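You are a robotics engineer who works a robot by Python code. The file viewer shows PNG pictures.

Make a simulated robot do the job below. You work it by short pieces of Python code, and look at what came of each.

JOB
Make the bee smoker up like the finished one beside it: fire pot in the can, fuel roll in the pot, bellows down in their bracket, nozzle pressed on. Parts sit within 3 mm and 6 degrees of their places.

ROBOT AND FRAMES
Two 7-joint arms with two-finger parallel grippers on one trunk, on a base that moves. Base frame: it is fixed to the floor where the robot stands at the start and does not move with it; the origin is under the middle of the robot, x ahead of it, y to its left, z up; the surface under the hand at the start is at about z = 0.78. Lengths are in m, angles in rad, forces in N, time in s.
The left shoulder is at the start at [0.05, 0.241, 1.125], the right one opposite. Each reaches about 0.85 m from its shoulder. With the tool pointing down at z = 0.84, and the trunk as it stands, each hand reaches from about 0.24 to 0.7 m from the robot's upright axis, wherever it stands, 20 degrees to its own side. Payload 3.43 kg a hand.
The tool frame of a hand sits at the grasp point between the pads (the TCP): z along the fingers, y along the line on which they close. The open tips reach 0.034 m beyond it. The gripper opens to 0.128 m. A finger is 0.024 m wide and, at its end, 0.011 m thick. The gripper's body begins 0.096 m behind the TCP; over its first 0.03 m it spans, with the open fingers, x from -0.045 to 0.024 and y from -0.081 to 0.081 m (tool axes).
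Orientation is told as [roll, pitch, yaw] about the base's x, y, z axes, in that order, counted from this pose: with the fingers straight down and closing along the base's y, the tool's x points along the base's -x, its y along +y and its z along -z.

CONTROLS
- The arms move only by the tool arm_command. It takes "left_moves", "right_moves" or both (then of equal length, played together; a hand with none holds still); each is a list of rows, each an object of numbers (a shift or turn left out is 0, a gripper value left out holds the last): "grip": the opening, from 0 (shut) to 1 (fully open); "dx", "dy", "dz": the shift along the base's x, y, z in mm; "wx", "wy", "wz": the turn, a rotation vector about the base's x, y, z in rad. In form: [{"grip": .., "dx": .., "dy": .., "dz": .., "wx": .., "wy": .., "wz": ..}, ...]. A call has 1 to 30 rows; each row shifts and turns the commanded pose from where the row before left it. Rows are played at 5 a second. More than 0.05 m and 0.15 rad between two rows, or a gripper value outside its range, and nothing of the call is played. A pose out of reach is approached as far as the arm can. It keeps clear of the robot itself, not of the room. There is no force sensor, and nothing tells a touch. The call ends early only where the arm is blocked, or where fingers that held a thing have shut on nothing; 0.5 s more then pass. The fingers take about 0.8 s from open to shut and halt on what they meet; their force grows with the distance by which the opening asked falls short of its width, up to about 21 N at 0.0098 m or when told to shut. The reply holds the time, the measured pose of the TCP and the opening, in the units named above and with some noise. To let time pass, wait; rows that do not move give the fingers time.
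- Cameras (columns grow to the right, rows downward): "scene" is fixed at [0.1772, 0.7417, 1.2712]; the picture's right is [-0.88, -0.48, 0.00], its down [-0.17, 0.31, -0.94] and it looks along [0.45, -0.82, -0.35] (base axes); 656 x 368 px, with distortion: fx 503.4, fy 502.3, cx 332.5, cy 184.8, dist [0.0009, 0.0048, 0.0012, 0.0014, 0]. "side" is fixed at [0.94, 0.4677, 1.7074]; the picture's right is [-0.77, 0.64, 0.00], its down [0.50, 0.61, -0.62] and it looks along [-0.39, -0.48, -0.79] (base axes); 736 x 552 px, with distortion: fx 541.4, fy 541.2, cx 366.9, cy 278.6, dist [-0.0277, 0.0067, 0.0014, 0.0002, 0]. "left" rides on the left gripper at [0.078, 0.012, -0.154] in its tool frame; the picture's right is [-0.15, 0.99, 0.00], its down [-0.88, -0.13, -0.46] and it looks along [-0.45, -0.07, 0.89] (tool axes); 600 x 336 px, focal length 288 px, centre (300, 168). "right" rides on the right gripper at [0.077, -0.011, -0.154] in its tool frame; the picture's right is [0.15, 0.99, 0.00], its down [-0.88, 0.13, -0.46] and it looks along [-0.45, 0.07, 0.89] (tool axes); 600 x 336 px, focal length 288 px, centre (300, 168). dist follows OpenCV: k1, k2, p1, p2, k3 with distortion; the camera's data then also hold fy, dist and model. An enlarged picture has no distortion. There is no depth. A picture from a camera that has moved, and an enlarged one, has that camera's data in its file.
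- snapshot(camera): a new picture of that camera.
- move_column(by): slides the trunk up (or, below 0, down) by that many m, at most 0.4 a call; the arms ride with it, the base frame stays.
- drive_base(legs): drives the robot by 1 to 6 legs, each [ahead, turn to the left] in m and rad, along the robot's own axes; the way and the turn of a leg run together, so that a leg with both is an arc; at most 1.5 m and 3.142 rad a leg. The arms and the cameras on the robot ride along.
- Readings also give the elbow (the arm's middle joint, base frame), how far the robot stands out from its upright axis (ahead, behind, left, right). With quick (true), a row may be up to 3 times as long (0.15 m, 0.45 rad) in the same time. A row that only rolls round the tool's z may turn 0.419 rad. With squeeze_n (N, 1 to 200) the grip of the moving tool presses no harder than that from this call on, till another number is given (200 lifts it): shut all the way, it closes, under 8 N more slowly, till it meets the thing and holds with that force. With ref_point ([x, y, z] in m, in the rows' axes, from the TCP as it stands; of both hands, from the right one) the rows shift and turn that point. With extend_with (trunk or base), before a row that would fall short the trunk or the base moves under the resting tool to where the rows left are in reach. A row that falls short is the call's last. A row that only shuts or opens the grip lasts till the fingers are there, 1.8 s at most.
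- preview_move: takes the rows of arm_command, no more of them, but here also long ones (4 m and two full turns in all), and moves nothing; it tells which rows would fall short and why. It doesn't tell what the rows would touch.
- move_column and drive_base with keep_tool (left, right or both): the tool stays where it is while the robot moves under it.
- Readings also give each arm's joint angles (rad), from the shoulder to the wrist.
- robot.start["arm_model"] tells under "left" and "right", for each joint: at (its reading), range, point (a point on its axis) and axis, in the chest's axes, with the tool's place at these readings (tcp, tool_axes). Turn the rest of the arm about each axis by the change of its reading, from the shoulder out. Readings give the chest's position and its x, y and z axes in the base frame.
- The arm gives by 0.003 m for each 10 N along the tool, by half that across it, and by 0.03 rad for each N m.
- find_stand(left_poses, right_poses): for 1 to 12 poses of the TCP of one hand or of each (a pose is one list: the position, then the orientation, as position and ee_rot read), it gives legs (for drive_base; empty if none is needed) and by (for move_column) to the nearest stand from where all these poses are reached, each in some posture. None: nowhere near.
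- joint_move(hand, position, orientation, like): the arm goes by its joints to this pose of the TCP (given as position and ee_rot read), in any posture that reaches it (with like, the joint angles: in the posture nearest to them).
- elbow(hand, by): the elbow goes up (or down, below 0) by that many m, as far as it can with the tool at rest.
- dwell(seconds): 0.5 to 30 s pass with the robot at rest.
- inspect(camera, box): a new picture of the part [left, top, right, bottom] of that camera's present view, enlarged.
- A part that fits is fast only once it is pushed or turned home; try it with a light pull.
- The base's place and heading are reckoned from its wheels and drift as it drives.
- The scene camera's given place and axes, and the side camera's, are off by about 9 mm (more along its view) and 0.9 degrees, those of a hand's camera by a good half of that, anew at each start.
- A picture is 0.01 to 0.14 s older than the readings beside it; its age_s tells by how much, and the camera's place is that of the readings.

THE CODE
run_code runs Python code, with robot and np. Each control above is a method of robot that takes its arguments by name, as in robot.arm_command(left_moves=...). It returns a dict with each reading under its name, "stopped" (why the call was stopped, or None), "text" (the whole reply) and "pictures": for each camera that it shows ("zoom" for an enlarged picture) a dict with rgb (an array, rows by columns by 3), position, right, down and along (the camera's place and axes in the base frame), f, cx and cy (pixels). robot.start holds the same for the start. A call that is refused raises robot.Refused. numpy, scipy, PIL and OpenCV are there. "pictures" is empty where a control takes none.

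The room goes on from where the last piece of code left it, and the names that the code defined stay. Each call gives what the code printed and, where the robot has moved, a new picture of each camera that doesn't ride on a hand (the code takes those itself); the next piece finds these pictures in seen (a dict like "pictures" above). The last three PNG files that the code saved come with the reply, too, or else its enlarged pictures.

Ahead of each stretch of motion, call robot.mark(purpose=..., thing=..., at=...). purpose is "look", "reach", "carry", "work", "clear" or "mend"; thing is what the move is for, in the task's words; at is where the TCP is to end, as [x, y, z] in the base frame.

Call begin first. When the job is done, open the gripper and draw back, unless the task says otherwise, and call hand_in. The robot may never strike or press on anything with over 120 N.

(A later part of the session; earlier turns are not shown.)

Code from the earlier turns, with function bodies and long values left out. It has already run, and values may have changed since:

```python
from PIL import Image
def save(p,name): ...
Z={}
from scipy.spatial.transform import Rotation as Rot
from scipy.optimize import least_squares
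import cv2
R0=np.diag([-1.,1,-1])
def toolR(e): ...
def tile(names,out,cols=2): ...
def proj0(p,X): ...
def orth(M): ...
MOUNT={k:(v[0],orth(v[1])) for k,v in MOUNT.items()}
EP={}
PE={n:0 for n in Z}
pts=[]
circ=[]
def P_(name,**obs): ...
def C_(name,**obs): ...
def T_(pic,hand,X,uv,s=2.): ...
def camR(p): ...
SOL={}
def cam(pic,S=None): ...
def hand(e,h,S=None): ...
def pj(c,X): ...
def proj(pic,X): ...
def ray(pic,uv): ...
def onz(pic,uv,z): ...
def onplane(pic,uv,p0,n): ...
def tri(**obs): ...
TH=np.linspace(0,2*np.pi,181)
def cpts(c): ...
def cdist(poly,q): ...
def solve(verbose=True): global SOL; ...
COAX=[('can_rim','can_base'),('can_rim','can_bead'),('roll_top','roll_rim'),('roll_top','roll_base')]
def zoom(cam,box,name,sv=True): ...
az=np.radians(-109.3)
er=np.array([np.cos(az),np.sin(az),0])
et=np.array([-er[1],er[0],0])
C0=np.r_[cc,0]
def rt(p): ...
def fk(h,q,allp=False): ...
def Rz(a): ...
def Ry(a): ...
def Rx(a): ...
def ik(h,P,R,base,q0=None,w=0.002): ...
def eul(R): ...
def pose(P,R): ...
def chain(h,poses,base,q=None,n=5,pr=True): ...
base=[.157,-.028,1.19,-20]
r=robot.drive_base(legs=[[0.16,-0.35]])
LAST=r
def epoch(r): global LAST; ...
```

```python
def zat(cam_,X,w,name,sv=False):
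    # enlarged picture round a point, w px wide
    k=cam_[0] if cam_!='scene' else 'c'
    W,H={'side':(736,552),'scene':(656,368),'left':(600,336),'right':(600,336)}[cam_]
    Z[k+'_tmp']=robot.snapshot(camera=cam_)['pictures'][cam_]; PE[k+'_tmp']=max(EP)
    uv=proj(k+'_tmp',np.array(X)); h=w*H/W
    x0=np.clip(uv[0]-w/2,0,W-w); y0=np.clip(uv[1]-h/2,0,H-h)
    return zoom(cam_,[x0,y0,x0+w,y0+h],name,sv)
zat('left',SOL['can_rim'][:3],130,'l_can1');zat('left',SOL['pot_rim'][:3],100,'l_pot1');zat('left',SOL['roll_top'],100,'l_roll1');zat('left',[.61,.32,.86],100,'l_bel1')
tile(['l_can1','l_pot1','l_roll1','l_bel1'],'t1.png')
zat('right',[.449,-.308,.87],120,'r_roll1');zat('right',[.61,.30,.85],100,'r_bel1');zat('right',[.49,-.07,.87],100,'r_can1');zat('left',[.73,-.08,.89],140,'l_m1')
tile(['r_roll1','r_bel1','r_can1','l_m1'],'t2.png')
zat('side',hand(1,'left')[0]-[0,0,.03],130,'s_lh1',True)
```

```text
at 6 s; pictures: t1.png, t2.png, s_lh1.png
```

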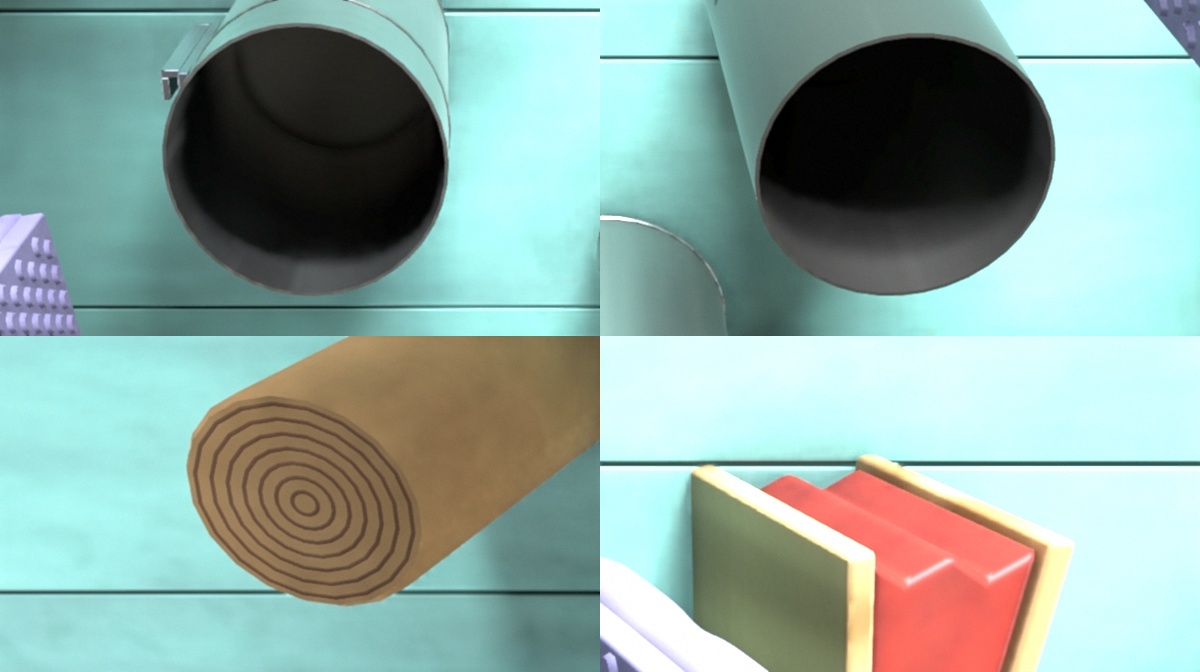

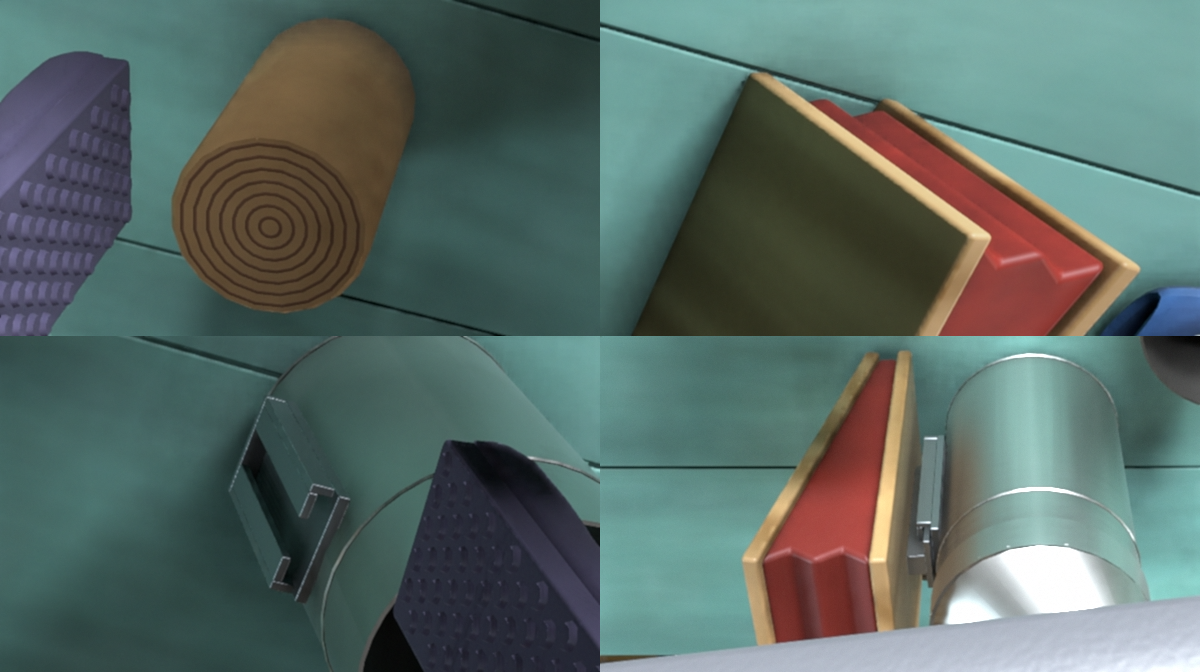

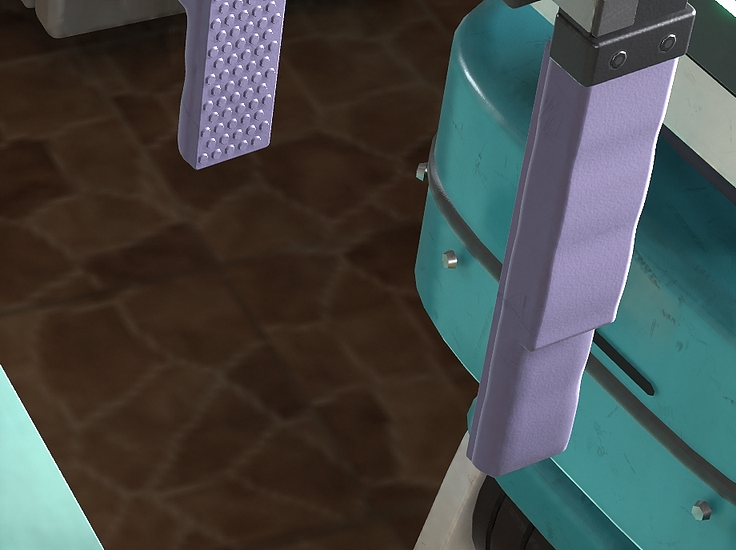

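```python
STAND={0:0,1:1}; CUR=1
def odo(k,S=None):
    S=SOL if S is None else S
    d=S.get(f'odo_{k}',np.zeros(3)); R=Rot.from_rotvec([0,0,d[2]]).as_matrix(); c=np.array([.5,0,0]); return R,c-R@c+np.r_[d[:2],0]
def hand(e,h,S=None):
    S=SOL if S is None else S
    P,R=EP[e][h]; d=S.get(f'ep_{e}_{h}',np.zeros(6)); Ro,to=odo(STAND.setdefault(e,CUR),S)
    return Ro@(P+d[:3])+to,Ro@Rot.from_rotvec(d[3:]).as_matrix()@R
SOL['odo_1']=np.zeros(3)
C_('can_rim',l_can1=[(165,152),(447,160),(305,25),(310,294)])
C_('pot_rim',l_pot1=[(157.5,185),(453,148),(318,35),(293,294)])
P_('roll_top',l_roll1=(305,167),r_roll1=(270,228))
C_('roll_base',r_roll1=[(335,19),(415,100)])
P_('BW',l_bel1=(261,221),r_bel1=(378,236));P_('FW',l_bel1=(460,208),r_bel1=(531,267));P_('BWb',l_bel1=(104,132),r_bel1=(159,74))
P_('mF1',l_m1=(279,225));P_('mB1',l_m1=(152,223))
C_('m_bead',l_m1=[(437,153)]);C_('can_bead',r_can1=[(322,290),(420,146)])
P_('br_n',r_br=(301,157),r_can1=(312,148),l_can1=(162,69));P_('br_f',r_br=(229,267),r_can1=(271,249),l_can1=(163,99))
P_('bp_n',r_br=(330,180),r_can1=(339,160));P_('bp_f',r_br=(257,290),r_can1=(296,262))
P_('bb_n',r_br=(286,1),r_can1=(267,61));P_('bb_f',r_br=(222,101),r_can1=(229,153))
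T_('s_lh1','left',[0.012,-0.064,0.034],(270,146),3);T_('s_lh1','left',[-0.012,-0.064,0.034],(197,169),3);T_('s_lh1','left',[-0.012,0.064,0.034],(466,459),3)
circ[:]=[o for o in circ if o[1]!='roll_rim']; SOL.pop('roll_rim'); COAX.remove(('roll_top','roll_rim'))
solve()
def brk():
    global C0,er,et,az
    C0=np.r_[SOL['can_rim'][:2],0]; A=[]
    for k in('br','bp','bb'):
        a,b=SOL[k+'_n'],SOL[k+'_f']; m=(a+b)/2-C0; d=b-a
        A.append(np.arctan2(m[1],m[0])); print(k,'r',np.linalg.norm(m[:2]).round(4),'az',np.degrees(A[-1]).round(1),'dir',(np.degrees(np.arctan2(d[1],d[0]))-90).round(1),'z',m[2].round(4),'w',np.linalg.norm(d).round(4))
brk()
print('floor',[ (z,np.linalg.norm((onz('l_can1',(338,148),z)-C0)[:2]).round(4)) for z in(.786,.79,.80)])
```

```text
can_rim [ 0.5106 -0.0207  0.9502  0.0489] [0.8 0.8 1.  0.2]
can_base [ 0.5106 -0.0207  0.7842  0.0502] [0.9 0.8 1.5 0.3]
can_bead [ 0.5106 -0.0207  0.9094  0.0504] [0.8 0.8 1.1 0.3]
pot_rim [0.6551 0.1034 0.9422 0.0434] [1.2 1.  1.1 0.2]
roll_base [ 0.449  -0.3087  0.784   0.0345] [1.1 1.2 1.7 0.3]
cam_side [-0.0008  0.0004  0.0051  0.0102 -0.005  -0.0072] [2.4 2.  2.7 2.1 2.1 2.1]
cam_scene [ 0.0039 -0.0074  0.016  -0.0028  0.0014 -0.0043] [1.9 2.2 2.2 2.8 2.3 2.1]
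cam_left [-0.0056  0.0037  0.0047  0.0104  0.0001 -0.001 ] [0.6 0.6 0.6 2.3 2.3 2.1]
cam_right [ 0.0014 -0.0019 -0.0006  0.0002  0.0016  0.0088] [0.6 0.7 0.7 2.7 2.3 2.4]
ep_0_left [-0.0002 -0.0003 -0.0002  0.0002  0.0003 -0.0001] [0.5 0.6 0.5 0.9 1.  1. ]
ep_0_right [ 0.0002  0.0003 -0.     -0.     -0.0002 -0.    ] [0.5 0.6 0.5 1.  1.  1. ]
BN [0.7859 0.268  0.8942] [1.9 1.6 2. ]
mF2 [ 0.8128 -0.1086  0.9635] [1.7 2.2 2.3]
mF1 [ 0.7039 -0.0773  0.9645] [1.4 1.5 1.6]
stem [0.9015 0.1249 0.8323] [2.  1.7 2.1]
roll_top [ 0.449  -0.3087  0.9212] [1.1 1.2 1.4]
mstem [ 0.7734 -0.041   0.9867] [1.6 2.  2.2]
mtip [0.7897 0.0158 1.0298] [1.7 1.8 1.9]
mB2 [ 0.7976 -0.1632  0.9585] [1.7 2.4 2.4]
BWb [0.6072 0.2919 0.7819] [1.6 1.4 1.9]
mB1 [ 0.6883 -0.1317  0.959 ] [1.4 1.6 1.7]
mknob [ 0.7664 -0.0646  1.0171] [1.6 2.  2. ]
knob [0.8886 0.1497 0.8643] [2.  1.6 2. ]
BW [0.607  0.2911 0.8952] [1.4 1.2 1.5]
FN [0.7915 0.2855 0.8949] [1.9 1.6 2. ]
FW [0.6229 0.3461 0.8951] [1.5 1.3 1.5]
noz_rim [0.9064 0.1141 0.8005 0.0519] [2.  1.5 1.8 0.2]
noz_base [0.9064 0.1141 0.781  0.0522] [2.  1.5 1.9 0.4]
mnoz_rim [ 0.7768 -0.0256  0.9538  0.052 ] [1.5 1.4 1.5 0.4]
m_bead [ 0.7769 -0.0256  0.9105  0.0502] [1.5 1.4 1.6 0.6]
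odo_1 [ 0.0011 -0.     -0.0014] [0.8 0.9 2. ]
ep_1_left [ 0.     -0.0006  0.0003 -0.0004 -0.      0.0002] [0.5 0.7 0.5 0.9 0.9 1. ]
ep_1_right [-0.      0.0006 -0.0001  0.0002  0.0002 -0.    ] [0.5 0.7 0.6 1.  1.  1. ]
br_n [ 0.474  -0.0713  0.8895] [1.3 0.9 2. ]
bb_f [ 0.5075 -0.0836  0.816 ] [4.  1.5 7.1]
bp_n [ 0.4763 -0.0642  0.8946] [3.2 1.4 5.3]
bb_n [ 0.4742 -0.071   0.8148] [3.6 1.6 7.1]
br_f [ 0.5041 -0.084   0.8954] [1.5 1.  2.1]
bp_f [ 0.5094 -0.0765  0.8964] [3.5 1.4 5.3]
rms 1.4409397788561544 [(('l_can1', 'br_f'), np.float64(23.1)), (('s_model', 'mnoz_rim', (np.float64(390.0), np.float64(234.0))), np.float64(-3.4))]
br r 0.0609 az -110.7 dir -113.0 z 0.8925 w 0.0332
bp r 0.0527 az -109.7 dir -110.4 z 0.8955 w 0.0354
bb r 0.0599 az -109.2 dir -110.6 z 0.8154 w 0.0356
floor [(0.786, np.float64(0.0479)), (0.79, np.float64(0.0466)), (0.8, np.float64(0.0432))]
at 6 s; pictures: none, as the robot has not moved
```

```python
pts[:]=[o for o in pts if not(o[0]=='l_can1' and o[1]=='br_f')]; solve(False); brk()
from scipy.ndimage import gaussian_filter1d
CMD={h:[EP[1][h][0].copy(),EP[1][h][1].copy(),1.0] for h in('left','right')}
def toodo(P,R):
    Ro,to=odo(CUR); return Ro.T@(np.array(P,float)-to),Ro.T@R
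def plan(h,way,v=0.04,w=0.12,blend=0.03,n=None,world=True):
    # way: list of (P,R,opening m or None); smooth rows through them
    P,R,g=CMD[h]; Ps=[P];Qs=[Rot.from_matrix(R).as_quat()];Gs=[g]
    for P2,R2,g2 in way:
        if world: P2,R2=toodo(P2,R2)
        g2=g if g2 is None else g2/0.128
        rv=Rot.from_matrix(R2@R.T).as_rotvec(); m=max(2,int(np.ceil(max(np.linalg.norm(P2-P),np.linalg.norm(rv)*v/w)/0.001)))
        for s in np.arange(1,m+1)/m:
            Ps.append(P+(P2-P)*s); q=Rot.from_matrix(Rot.from_rotvec(rv*s).as_matrix()@R).as_quat(); Qs.append(q if q@Qs[-1]>0 else -q); Gs.append(g+(g2-g)*s)
        P,R,g=P2,R2,g2
    A=np.c_[Ps,Qs,Gs]; N=len(A)
    if blend>0 and len(way)>1:
        sg=blend*500; k=min(N-1,int(4*sg)); B=np.r_[2*A[0]-A[k:0:-1],A,2*A[-1]-A[-2:-k-2:-1] if k<N-1 else 2*A[-1]-A[-2::-1]]
        A2=gaussian_filter1d(B,sg,axis=0,mode='nearest',truncate=k/sg)[k:k+N]; A2[0]=A[0];A2[-1]=A[-1];A=A2
    L=N*0.001
    if n is None: n=max(2,int(np.ceil(L/v))+2)
    sp=np.minimum(1,np.minimum(np.arange(1,n+1),np.arange(n,0,-1))/3); s=np.r_[0,np.cumsum(sp)]/sp.sum()*(N-1)
    S=np.stack([np.interp(s,np.arange(N),A[:,j]) for j in range(8)],1); rows=[]
    for a,b in zip(S[:-1],S[1:]):
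        d=(b[:3]-a[:3])*1000; rv=(Rot.from_quat(b[3:7])*Rot.from_quat(a[3:7]).inv()).as_rotvec()
        row=dict(dx=d[0],dy=d[1],dz=d[2],wx=rv[0],wy=rv[1],wz=rv[2])
        if abs(b[7]-a[7])>1e-6: row['grip']=np.clip(b[7],0,1)
        rows.append({k:float(x) for k,x in row.items()})
    return rows
def apply(h,rows):
    for r in rows:
        CMD[h][0]=CMD[h][0]+np.array([r.get(k,0) for k in('dx','dy','dz')])/1000
        CMD[h][1]=Rot.from_rotvec([r.get(k,0) for k in('wx','wy','wz')]).as_matrix()@CMD[h][1]; CMD[h][2]=r.get('grip',CMD[h][2])
def run(left=None,right=None,ep=True,**kw):
    global LAST
    mv={h+'_moves':m for h,m in(('left',left),('right',right)) if m}
    r=robot.arm_command(**mv,**kw); LAST=r
    for h,m in(('left',left),('right',right)):
        if m:
            apply(h,m); P=np.array(r[h+'_position']);R=toolR(r[h+'_ee_rot'])
            print(h,'t',r['clock'],'pos',P,'err mm',((P-CMD[h][0])*1000).round(1),'mrad',(Rot.from_matrix(R@CMD[h][1].T).as_rotvec()*1000).round(0),'open',r[h+'_opening'],'q',r[h+'_joint angles'],'chest z',r['chest position'][2])
    if r['stopped']: print('STOPPED',r['stopped'],r['text'])
    if ep: epoch(r)
    return r
def prev(h,rows): 
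    t=robot.preview_move(**{h+'_moves':rows})['text']; print(len(rows),'rows:',t)
def coarse(h,way,k=3):
    rows=[];P,R,_=CMD[h]
    for P2,R2,*_ in way:
        P2,R2=toodo(P2,R2); d=(P2-P)*1000/k; rv=Rot.from_matrix(R2@R.T).as_rotvec()/k
        rows+=[dict(zip(('dx','dy','dz','wx','wy','wz'),map(float,np.r_[d,rv])))]*k; P,R=P2,R2
    return rows
pc=SOL['pot_rim'][:2].copy(); cc=SOL['can_rim'][:2].copy(); RP=Rz(-20)@R0
prev('left',coarse('left',[([*pc,1.03],RP),([*pc,.947],RP),([*pc,1.135],RP),([*cc,1.135],RP),([*cc,.948],RP)]))
rc=SOL['roll_top'][:2].copy(); RR=Rz(-11)@R0
prev('right',coarse('right',[([*rc,1.03],RR),([*rc,.946],RR),([*rc,1.135],RR),([.49,-.12,1.135],RR)]))
```

```text
rms 0.5376389747070625 [(('s_model', 'mnoz_rim', (np.float64(390.0), np.float64(234.0))), np.float64(-3.4))]
br r 0.0604 az -109.7 dir -111.1 z 0.8912 w 0.0348
bp r 0.0527 az -109.6 dir -110.4 z 0.8956 w 0.0354
bb r 0.0599 az -109.2 dir -110.6 z 0.8155 w 0.0356
15 rows: every row is in reach
12 rows: every row is in reach
at 6 s; pictures: scene, side
```

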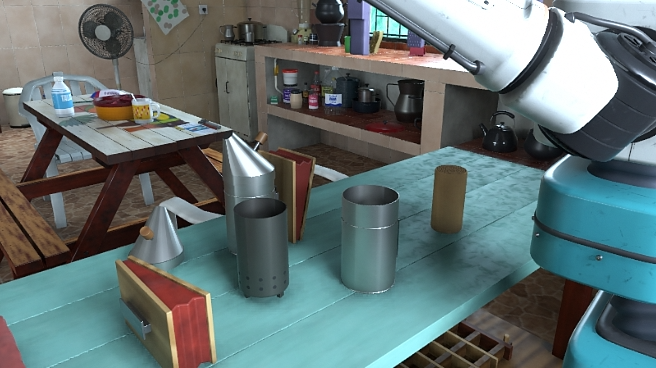

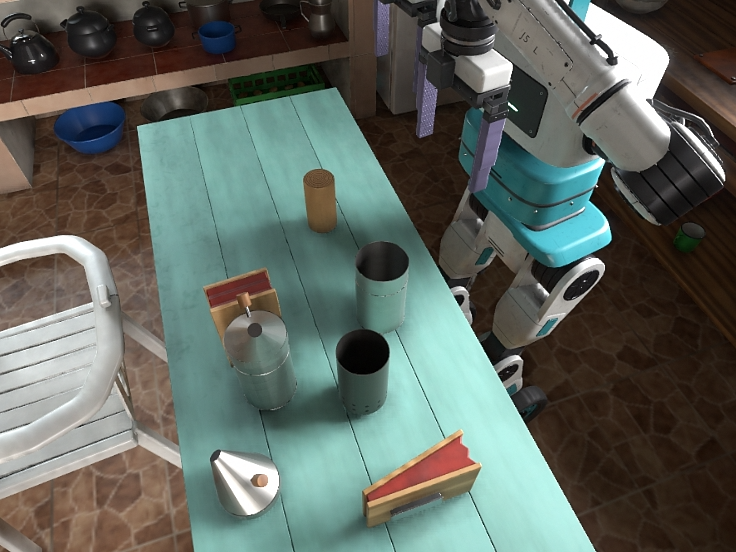

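```python
robot.mark(purpose='reach',thing='fire pot',at=[*map(float,pc),0.946])
rows=plan('left',[([*pc,1.06],RP,0.04),([*pc,.946],RP,None)],v=0.035,blend=0.04)
run(left=rows)
z=zoom('left',[0,0,600,336],'l_2',False); Image.fromarray(z['rgb']).resize((1200,672),Image.LANCZOS).save('left.png')
zat('side',[*pc,.945],120,'s_p2');zat('scene',[*pc,.945],110,'c_p2');tile(['s_p2','c_p2'],'t.png')
```

```text
left t 9.4 pos [0.6557 0.0946 0.9673] err mm [ 2.  -9.1 21.3] mrad [-54. -11.  -3.] open 0.0423 q [1.712, 0.668, -1.754, 1.445, 1.717, -1.443, 0.606] chest z 1.1911
left reading vs camera place [-0.5 -0.5  0. ] [2.2 1.8 0.2]
right reading vs camera place [-1.2 -0.5 -0.1] [ 0.9  1.  -1.1]
at 9 s; pictures: scene, side, left.png, t.png
```

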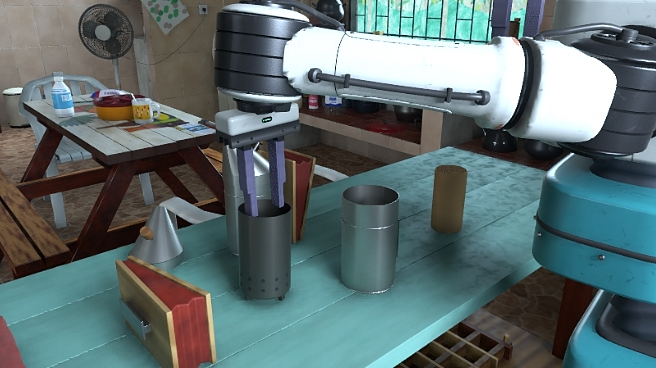

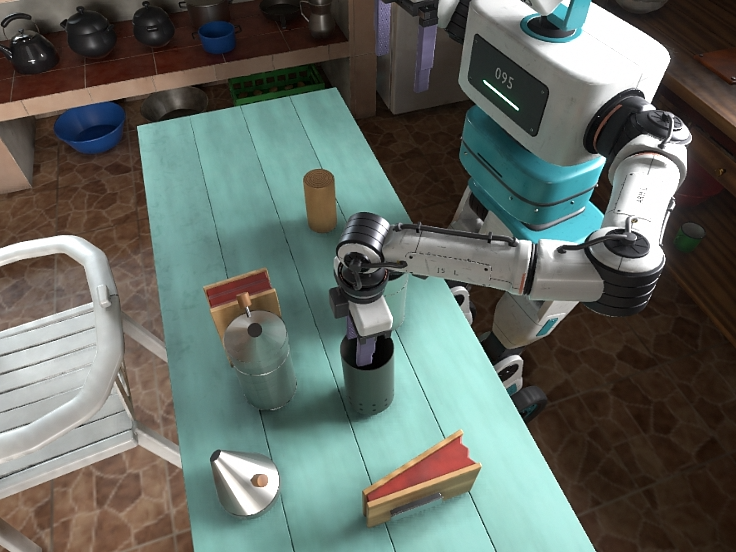

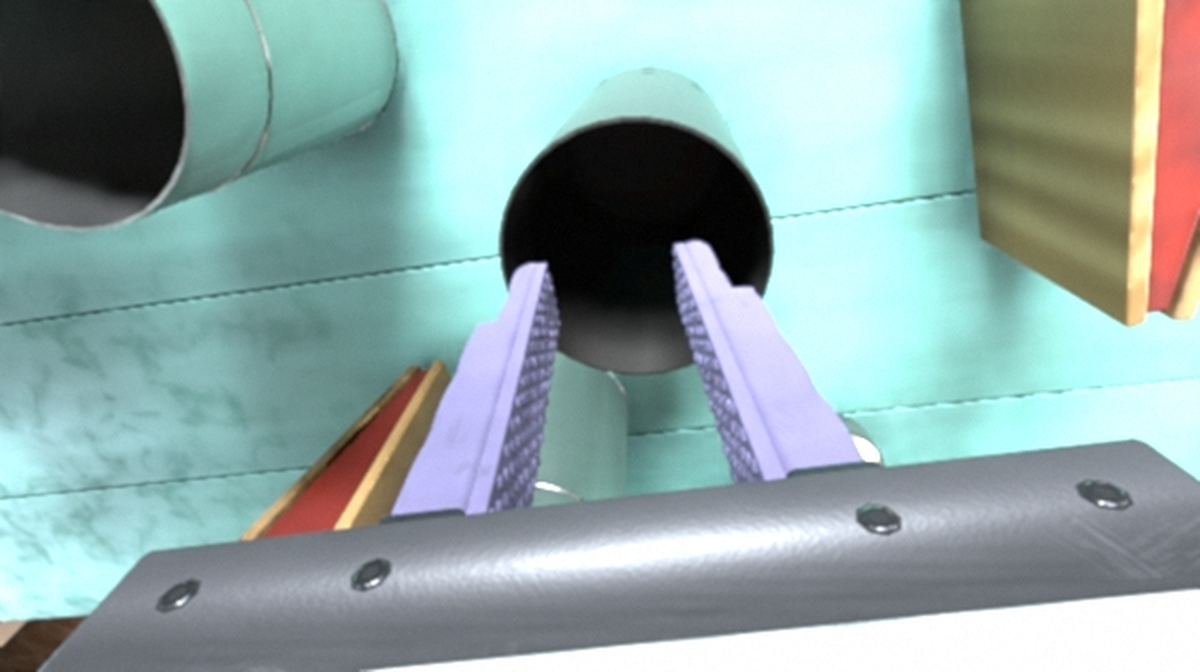

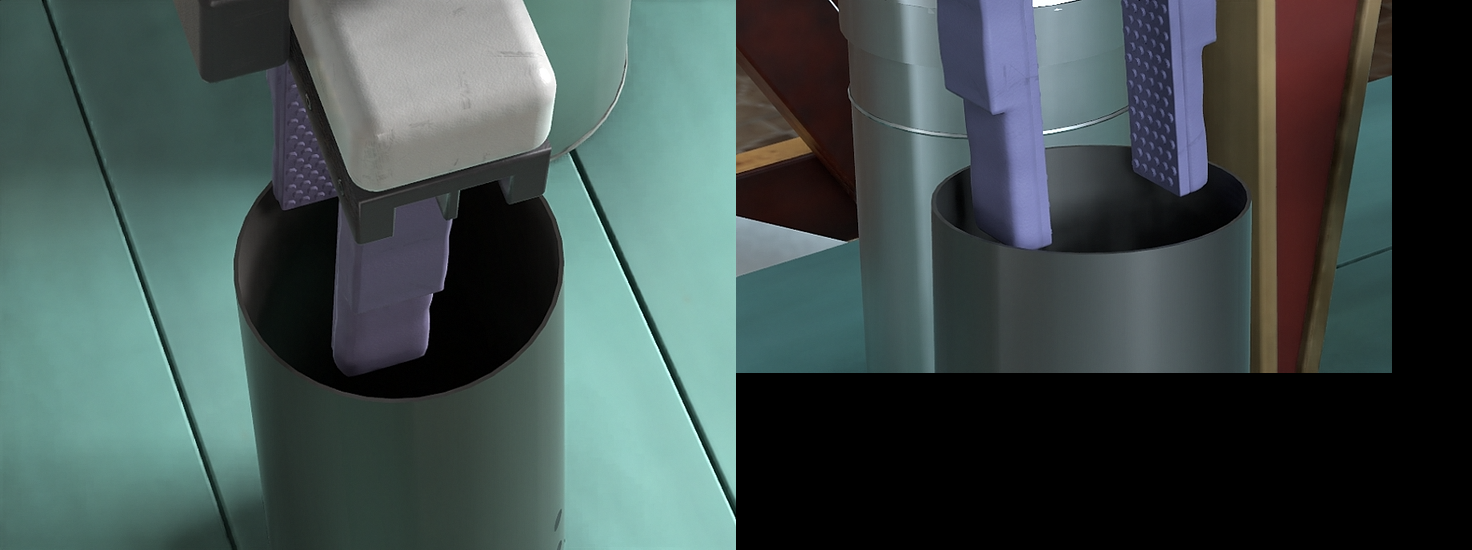

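```python
def fitc(obs,c0,fix=()):
    c0=np.array(c0,float); fr=[i for i in range(4) if i not in fix]
    def f(x):
        c=c0.copy();c[fr]=x
        return [cdist(proj(p,cpts(c)),np.array(q,float)) for p,qs in obs.items() for q in qs]
    o=least_squares(f,c0[fr],x_scale=0.001); c=c0.copy();c[fr]=o.x; print('circle',c.round(4),'res',np.round(o.fun,1)); return c
c=fitc(dict(s_p2=[(236,265),(563,262),(395,400)],c_p2=[(196,202),(516,198),(360,146),(360,253)]),SOL['pot_rim'])
c2=fitc(dict(l_2=[(251,122),(386,120),(320,59),(320,187)]),c)
P,R=hand(2,'left')
for s in(-1,1):
    for t in(0,.011):
        X=P+R@[0,s*(.0212+t),.034]; print(s,t,X,np.linalg.norm(X[:2]-c[:2]))
zoom('scene',[255,185,305,220],'c_p3'); zoom('scene',[225,265,305,310],'c_p4'); zoom('left',[220,100,320,190],'l_p3')
```

```text
circle [0.6454 0.1032 0.9444 0.0433] res [ 1.2  1.  -2.7  4.2  2.  -8.9 -6.3]
circle [ 3.3417 -1.1627 -6.8071  1.9555] res [-0.1 -0.1  0.1  0.1]
-1 0 [0.6497 0.0724 0.9343] 0.031062333540411612
-1 0.011 [0.6459 0.0621 0.9349] 0.04108196753153697
1 0 [0.6643 0.1122 0.9324] 0.02092584340588801
1 0.011 [0.6681 0.1225 0.9319] 0.029787893812404945
at 9 s; pictures: c_p3.png, c_p4.png, l_p3.png
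```

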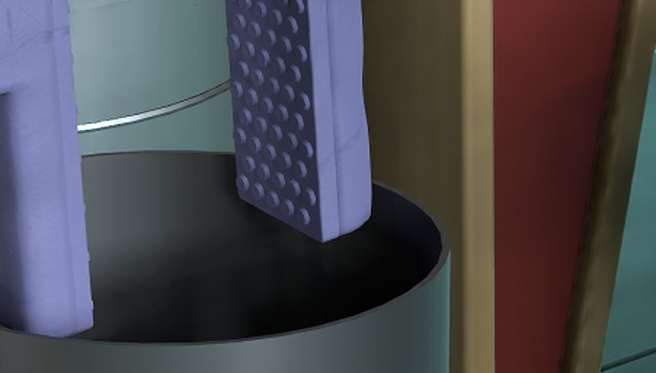

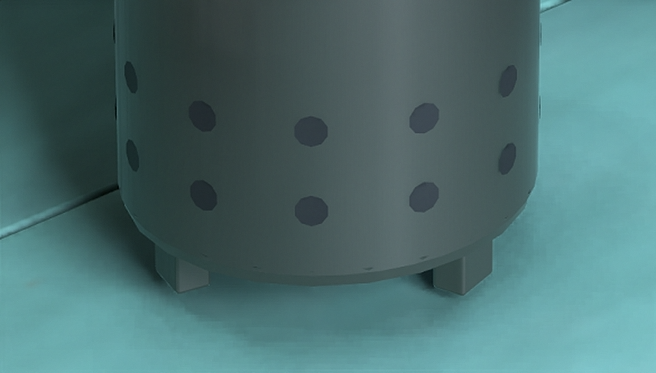

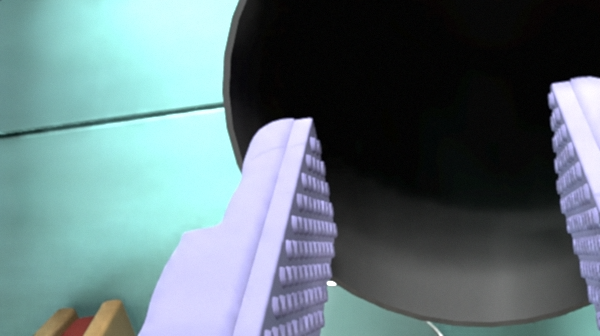

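```python
robot.mark(purpose='mend',thing='fire pot',at=[0.656,0.094,0.982])
rows=[dict(dx=0.7,dy=-3.3,dz=7.5)]*3+[dict(dz=7,grip=0.03/0.128),dict(dz=6),dict(dz=0),dict(dz=0)]
run(left=rows)
zat('side',[*pc,.945],120,'s_p2');zat('scene',[*pc,.945],110,'c_p2');zat('left',[*pc,.945],260,'l_p2');tile(['s_p2','c_p2','l_p2'],'t.png')
```

```text
left t 10.8 pos [0.6583 0.0921 0.9812] err mm [ 2.5 -1.7 -0.3] mrad [-4.  0.  2.] open 0.0298 q [1.738, 0.627, -1.745, 1.412, 1.721, -1.513, 0.621] chest z 1.1915
left reading vs camera place [ 0.3  1.4 -0.6] [-0.8  0.5 -0.7]
right reading vs camera place [-1.3 -0.5 -0.5] [ 0.8  3.  -0.1]
at 11 s; pictures: scene, side, t.png
```

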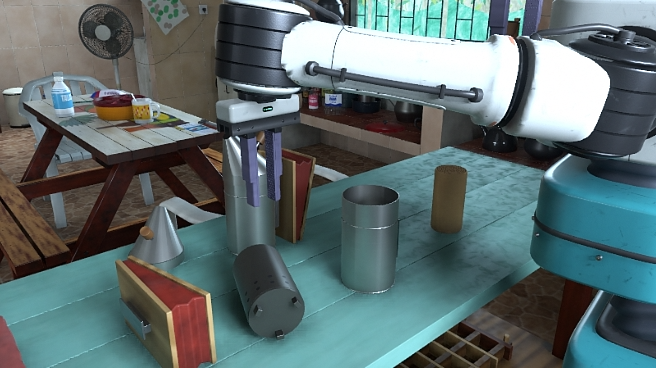

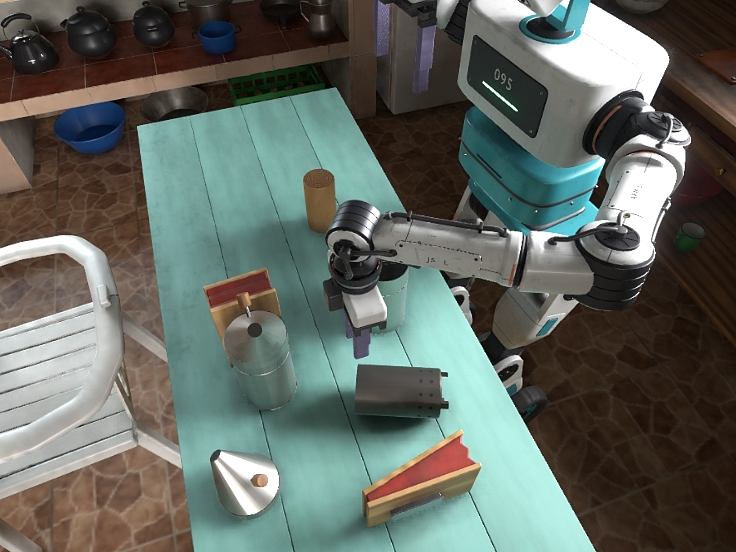

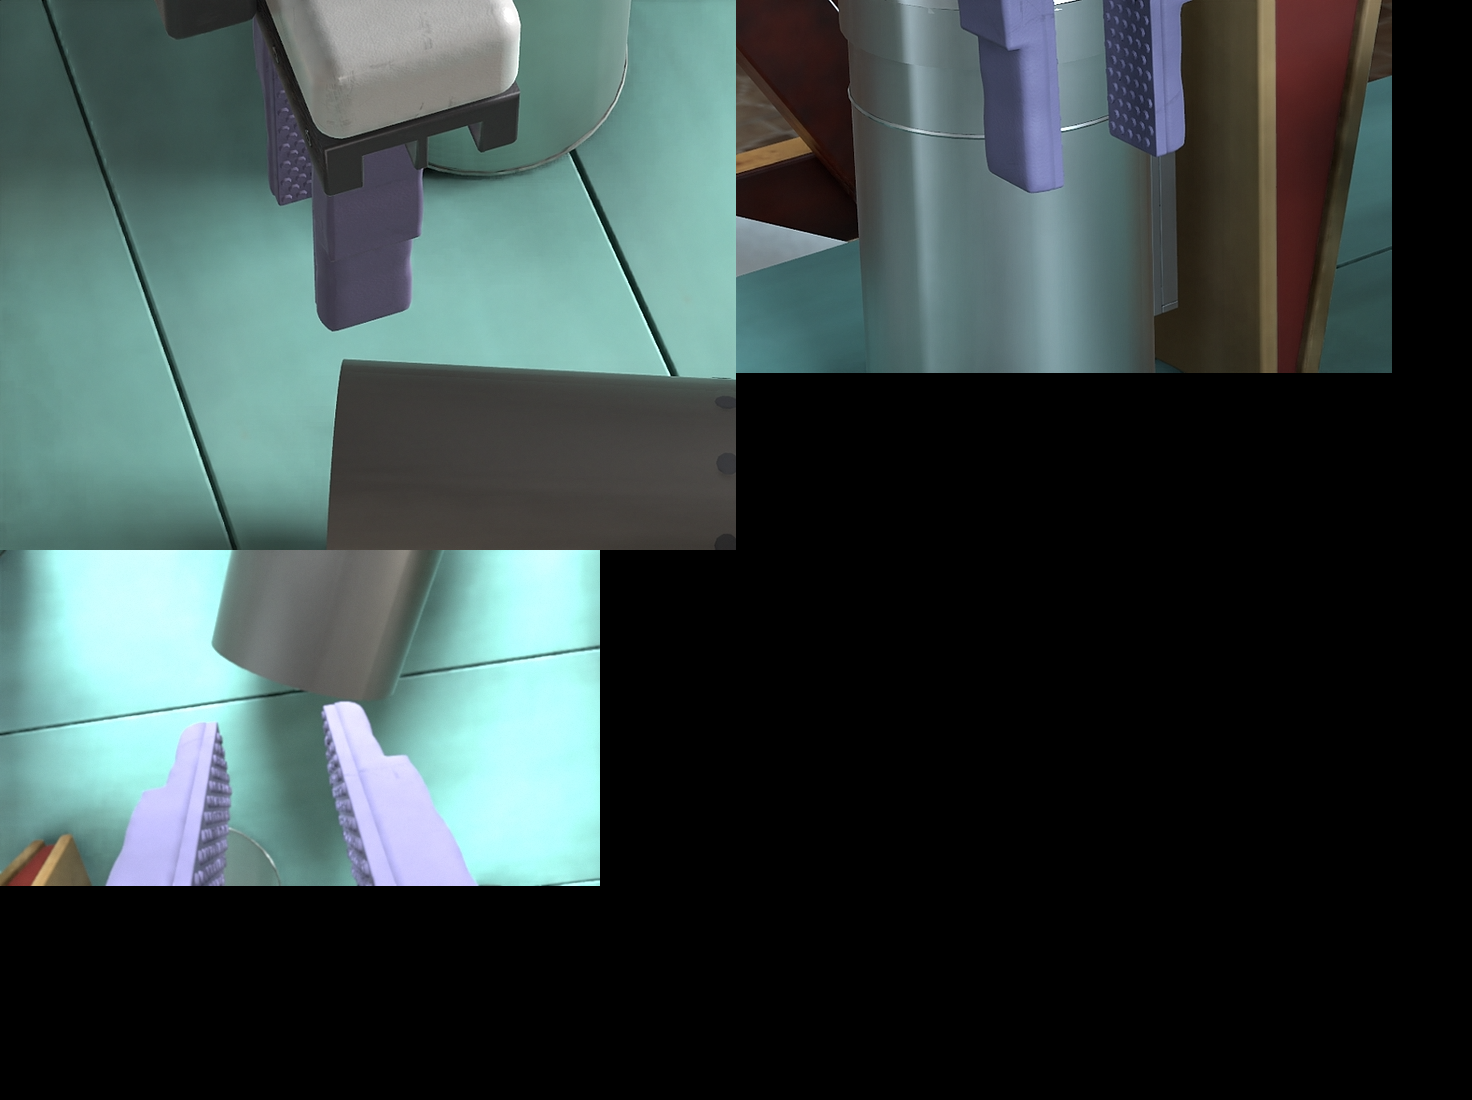

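```python
zoom('side',[335,345,465,440],'s_p5');zoom('scene',[190,235,350,345],'c_p5')
z=zoom('left',[0,0,600,336],'l_3',False); Image.fromarray(z['rgb']).resize((1200,672),Image.LANCZOS).save('left.png')
a=zoom('side',[340,415,500,545],'s_x',False)['rgb'].astype(np.float32).mean(2); print(cv2.phaseCorrelate(a,Z['s_bel']['rgb'].astype(np.float32).mean(2)))
a=zoom('side',[190,262,320,375],'s_x',False)['rgb'].astype(np.float32).mean(2); print(cv2.phaseCorrelate(a,Z['s_model']['rgb'].astype(np.float32).mean(2)))
import time; time.sleep(1.0)
a=zoom('side',[335,345,465,440],'s_x',False)['rgb'].astype(np.float32).mean(2); b=Z['s_p5']['rgb'].astype(np.float32).mean(2); print((abs(cv2.blur(a-b,(3,3)))>20).sum())
```

```text
((0.00177206261395213, 0.009725052473697815), 0.8355031553904215)
((-0.009905242339414144, -0.08601560922272711), 0.8104098640371252)
0
at 11 s; pictures: s_p5.png, c_p5.png, left.png
```

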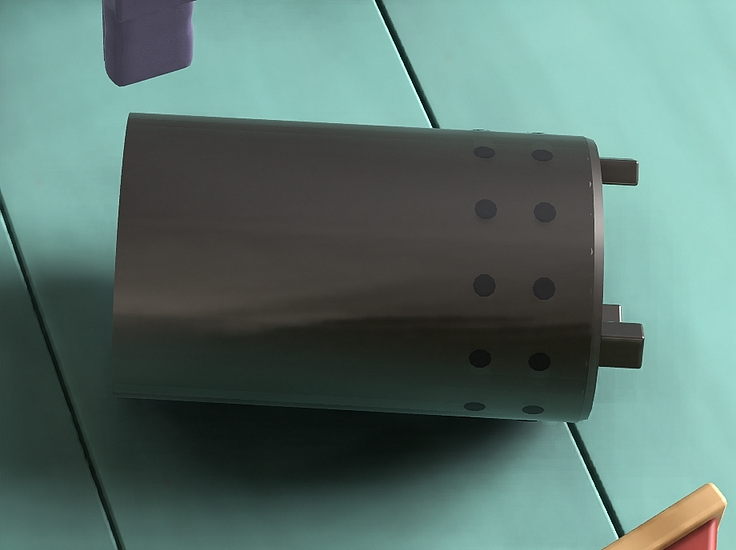

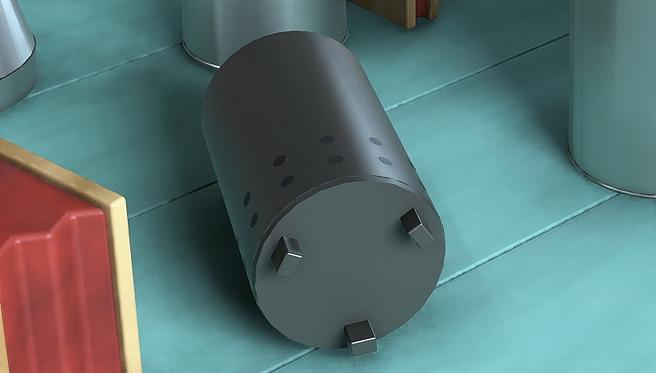

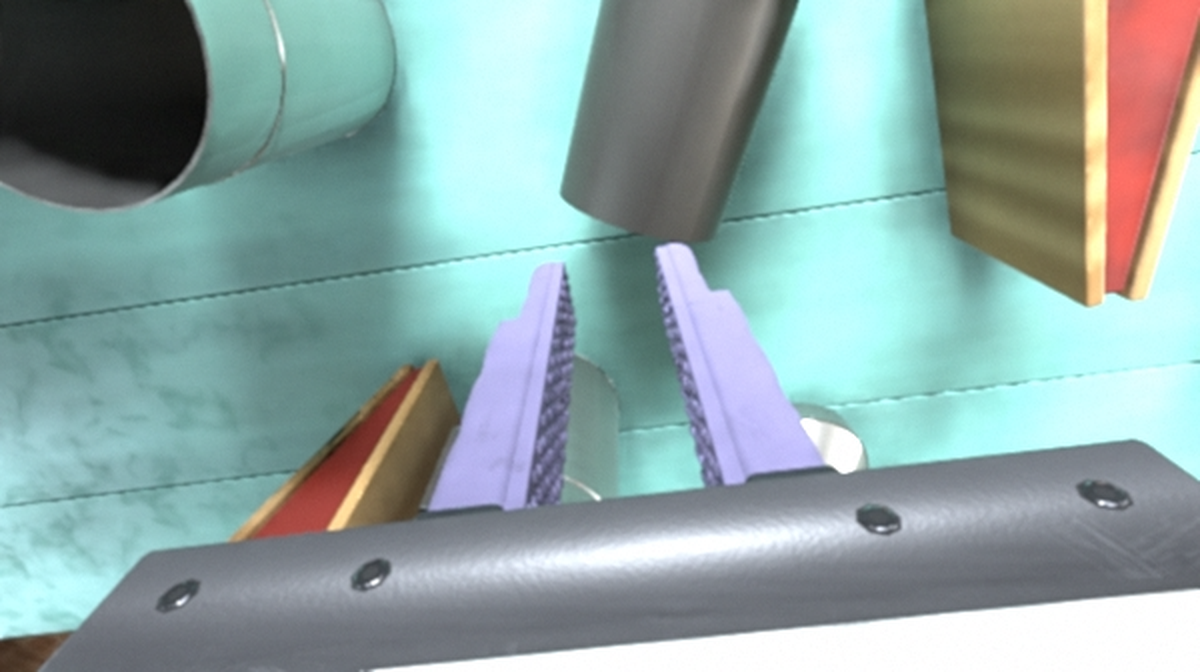

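```python
def circ3(c,a,r):
    a=np.array(a)/np.linalg.norm(a); u=np.cross(a,[0,0,1.] if abs(a[2])<.9 else [1.,0,0]);u/=np.linalg.norm(u);v=np.cross(a,u)
    return np.array(c)+r*(np.outer(np.cos(TH),u)+np.outer(np.sin(TH),v))
def sil(pic,uv,c,a):
    o,d=ray(pic,uv); n=np.cross(d,a);n/=np.linalg.norm(n); return abs((c-o)@n)
def f(x):
    c=x[:3];a=np.array([np.cos(x[3]),np.sin(x[3]),0]);r=0.044;out=[]
    for p,qs in dict(s_p5=[(140,113),(430,127),(120,398),(560,421)],l_3=[(299.5,0),(283,85),(399,0),(360,108)],c_p5=[(225,192),(390,113)]).items():
        out+=[(sil(p,q,c,a)-r)*1000 for q in qs]
    for p,qs,s in[('s_p5',[(117,255)],3),('c_p5',[(293,31)],2.5),('l_3',[(320,114)],1)]:
        out+=[cdist(proj(p,circ3(c,a,r)),np.array(q,float))/s for q in qs]
    for p,qs,s in[('s_p5',[(603,280)],3),('c_p5',[(445,250),(255,280),(325,349),(365,181)],2.5)]:
        out+=[cdist(proj(p,circ3(c-a*x[4],a,r-.001)),np.array(q,float))/s for q in qs]
    return out
m=onz('s_p5',(122,255),.827)
o=least_squares(f,[*m,-0.7,0.145],x_scale=0.001);print(o.x,np.degrees(o.x[3]),np.round(o.fun,1)); PM=o.x[:3].copy();PH=np.degrees(o.x[3]);pa=np.array([np.cos(o.x[3]),np.sin(o.x[3]),0])
for a,b in[((643,346),(290,266)),((638,172),(423,237))]:
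    X=tri(s_p5=a,c_p5=b)-PM; print(X@pa,np.linalg.norm(X-(X@pa)*pa),X[2])
print('can resid',[cdist(proj('l_3',cpts(SOL['can_rim'])),np.array(q)) for q in[(104,48),(52,104.5)]])
for lean in(0,20,30,40):
    Rg=Rz(PH)@Ry(lean)@R0; G=PM-pa*0.03; Ru=Rz(PH)@Ry(lean-90)@R0
    print(lean); prev('left',coarse('left',[(G+[0,0,.1],Rg),(G,Rg),([.64,.13,.915],Ru)],4))
```

```text
[ 0.6681  0.1034  0.8268 -0.7341  0.1462] -42.0580204072369 [ 0.5  0.5 -0.3 -0.2 -2.  -3.4  1.  -0.7 -2.1  2.2 -0.9  0.4  0.8 -0.9 -0.4  0.3 -0.8  1. ]
-0.15970223500227504 0.03277867091595325 0.014699454182137361
-0.16021954325760426 0.03375538964155163 0.016558414480830952
can resid [np.float64(6.945271384397268), np.float64(2.7925965692024777)]
0
12 rows: every row is in reach
20
12 rows: every row is in reach
30
12 rows: every row is in reach
40
12 rows: left hand would fall short: row 5, 6, 7, 8 (row 5: joint 3, 6 at its end (1 is at the shoulder); short by 0.018 m and 0.0 rad; another posture of the arm reaches the last pose; with extend_with the robot looks for a place from which the rows are in reach)
at 11 s; pictures: scene, side
```

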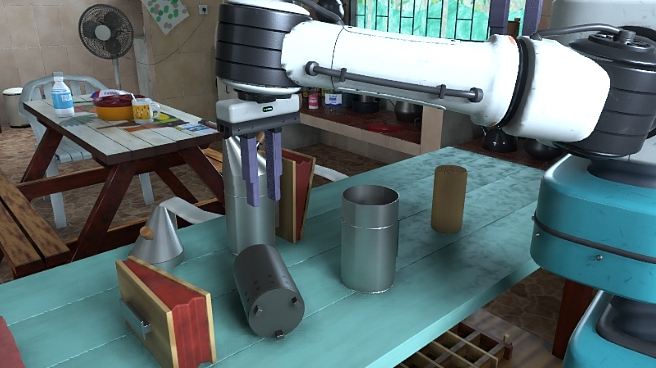

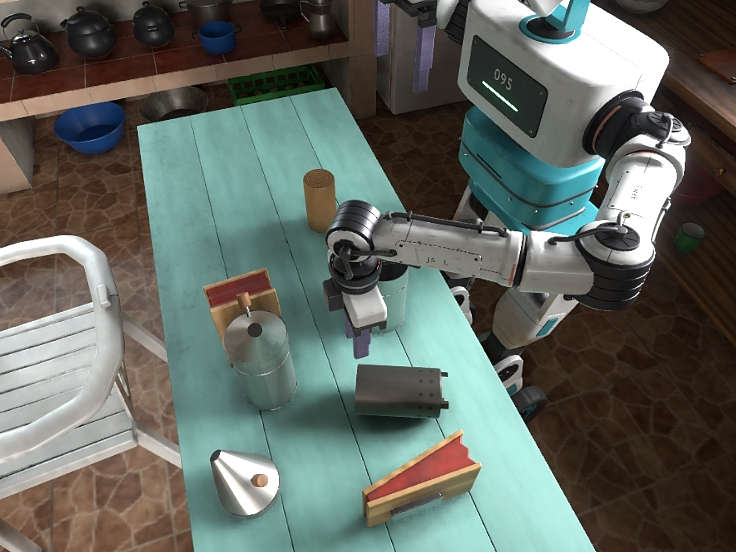

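```python
def overlay(pic,curves,out,s=2,points=()):
    im=np.array(Image.fromarray(Z[pic]['rgb']).resize((Z[pic]['rgb'].shape[1]*s,Z[pic]['rgb'].shape[0]*s),Image.LANCZOS))
    for c in curves:
        q=proj(pic,np.array(c))*s; cv2.polylines(im,[np.int32(np.clip(q,-1e4,1e4)*16)],False,(255,40,40),1,cv2.LINE_AA,4)
    for X in points:
        q=proj(pic,np.array(X))*s; cv2.circle(im,tuple(int(v) for v in q),3,(255,255,0),1)
    if out: Image.fromarray(im).save(out)
    return im
overlay('l_3',[cpts(SOL[k]) for k in('can_rim','can_bead','can_base','m_bead','noz_rim')]+[circ3(PM,pa,.044)],'o.png',points=[SOL[k] for k in('BN','FN')])
zoom('scene',[290,180,450,300],'c_x',False); tile(['c_can','c_x'],'t.png')
print(cv2.phaseCorrelate(Z['c_x']['rgb'][:,220:440].astype(np.float32).mean(2),Z['c_can']['rgb'][:,220:440].astype(np.float32).mean(2)))
print({k:v for k,v in Z['l_3'].items() if k!='rgb'},PE['l_3'],EP[3]['left'][0])
```

```text
((0.49856622830955644, 0.5113679571323644), 0.9443415960241247)
{'position': array([0.5894, 0.132 , 1.1345]), 'right': array([ 0.4738,  0.8806, -0.0047]), 'down': array([ 0.784 , -0.4193,  0.4576]), 'along': array([ 0.4011, -0.2205, -0.8892]), 'f': 288.1, 'cx': 300.0, 'cy': 168.0, 'age_s': 0.034} 3 [0.6584 0.0928 0.9809]
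at 11 s; pictures: o.png, t.png
```

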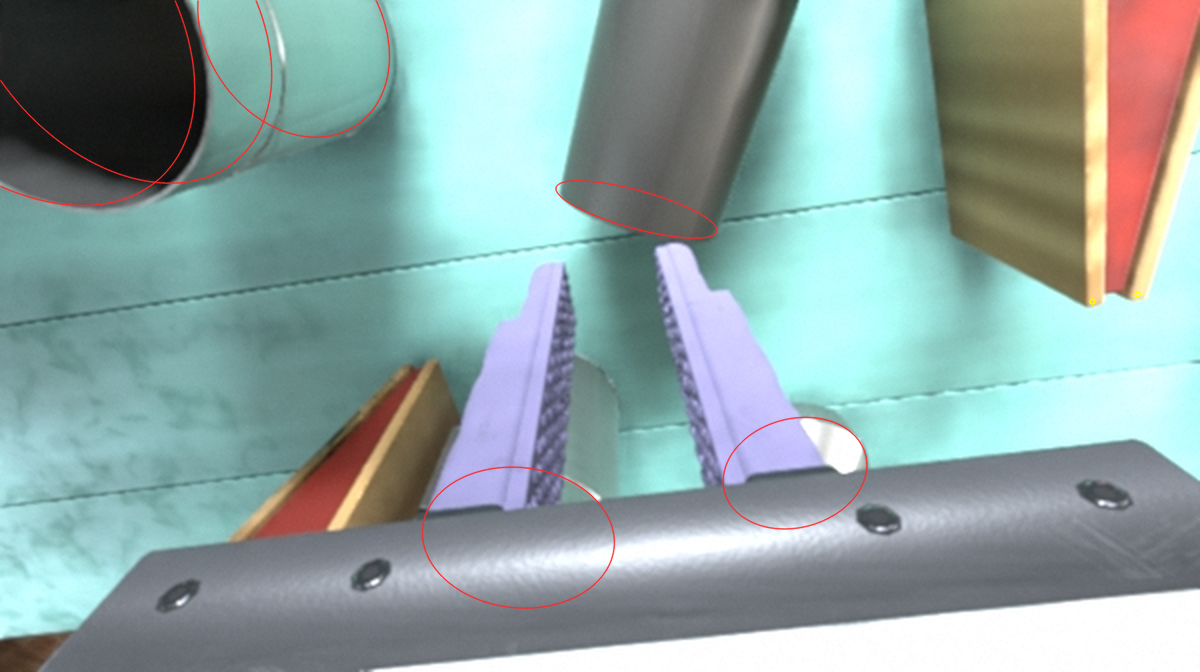

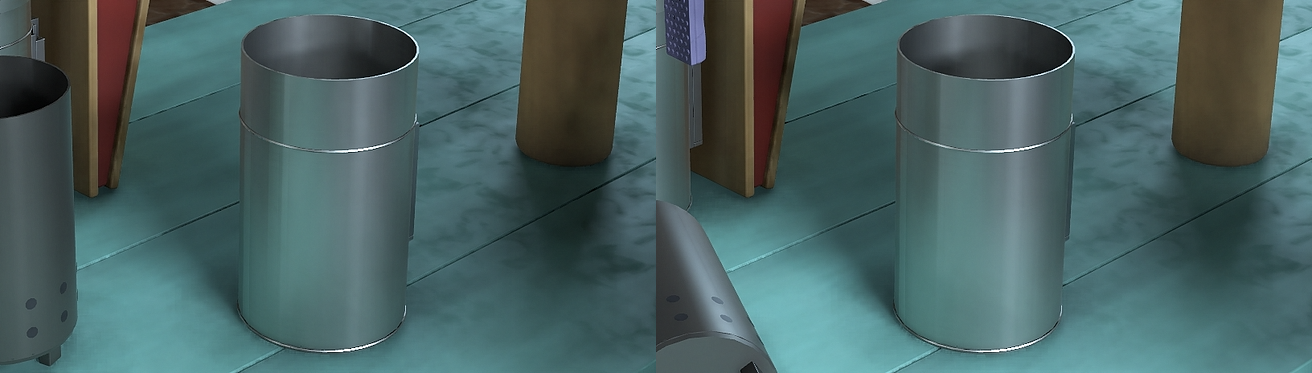

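```python
zoom('left',[0,0,215,120],'l_can3',False);zoom('left',[470,100,600,173],'l_bel3',False);zoom('left',[250,100,370,167],'l_f3',False);zoom('left',[340,180,460,247],'l_noz3',False)
tile(['l_can3','l_bel3','l_f3','l_noz3'],'t1.png')
P,R=hand(3,'left');zat('side',P-[0,0,.025],60,'s_f3',True);zat('scene',P-[0,0,.02],90,'c_f3',True)
for n in('s_f3','c_f3','l_f3'): print(n,[proj(n,P+R@np.array([x,s*0.015,0.034])).round(1) for s in(-1,1) for x in(-0.012,0.012)])
```

```text
s_f3 [array([250.1, 250.1]), array([419.9, 200.7]), array([319.5, 434.7]), array([492.3, 383.3])]
c_f3 [array([359. , 216.1]), array([418.1, 245.6]), array([251.1, 248.6]), array([309.3, 279.4])]
l_f3 [array([194.9, 308.5]), array([165.8, 149.4]), array([404.8, 280.3]), array([387., 118.])]
at 11 s; pictures: t1.png, s_f3.png, c_f3.png
```

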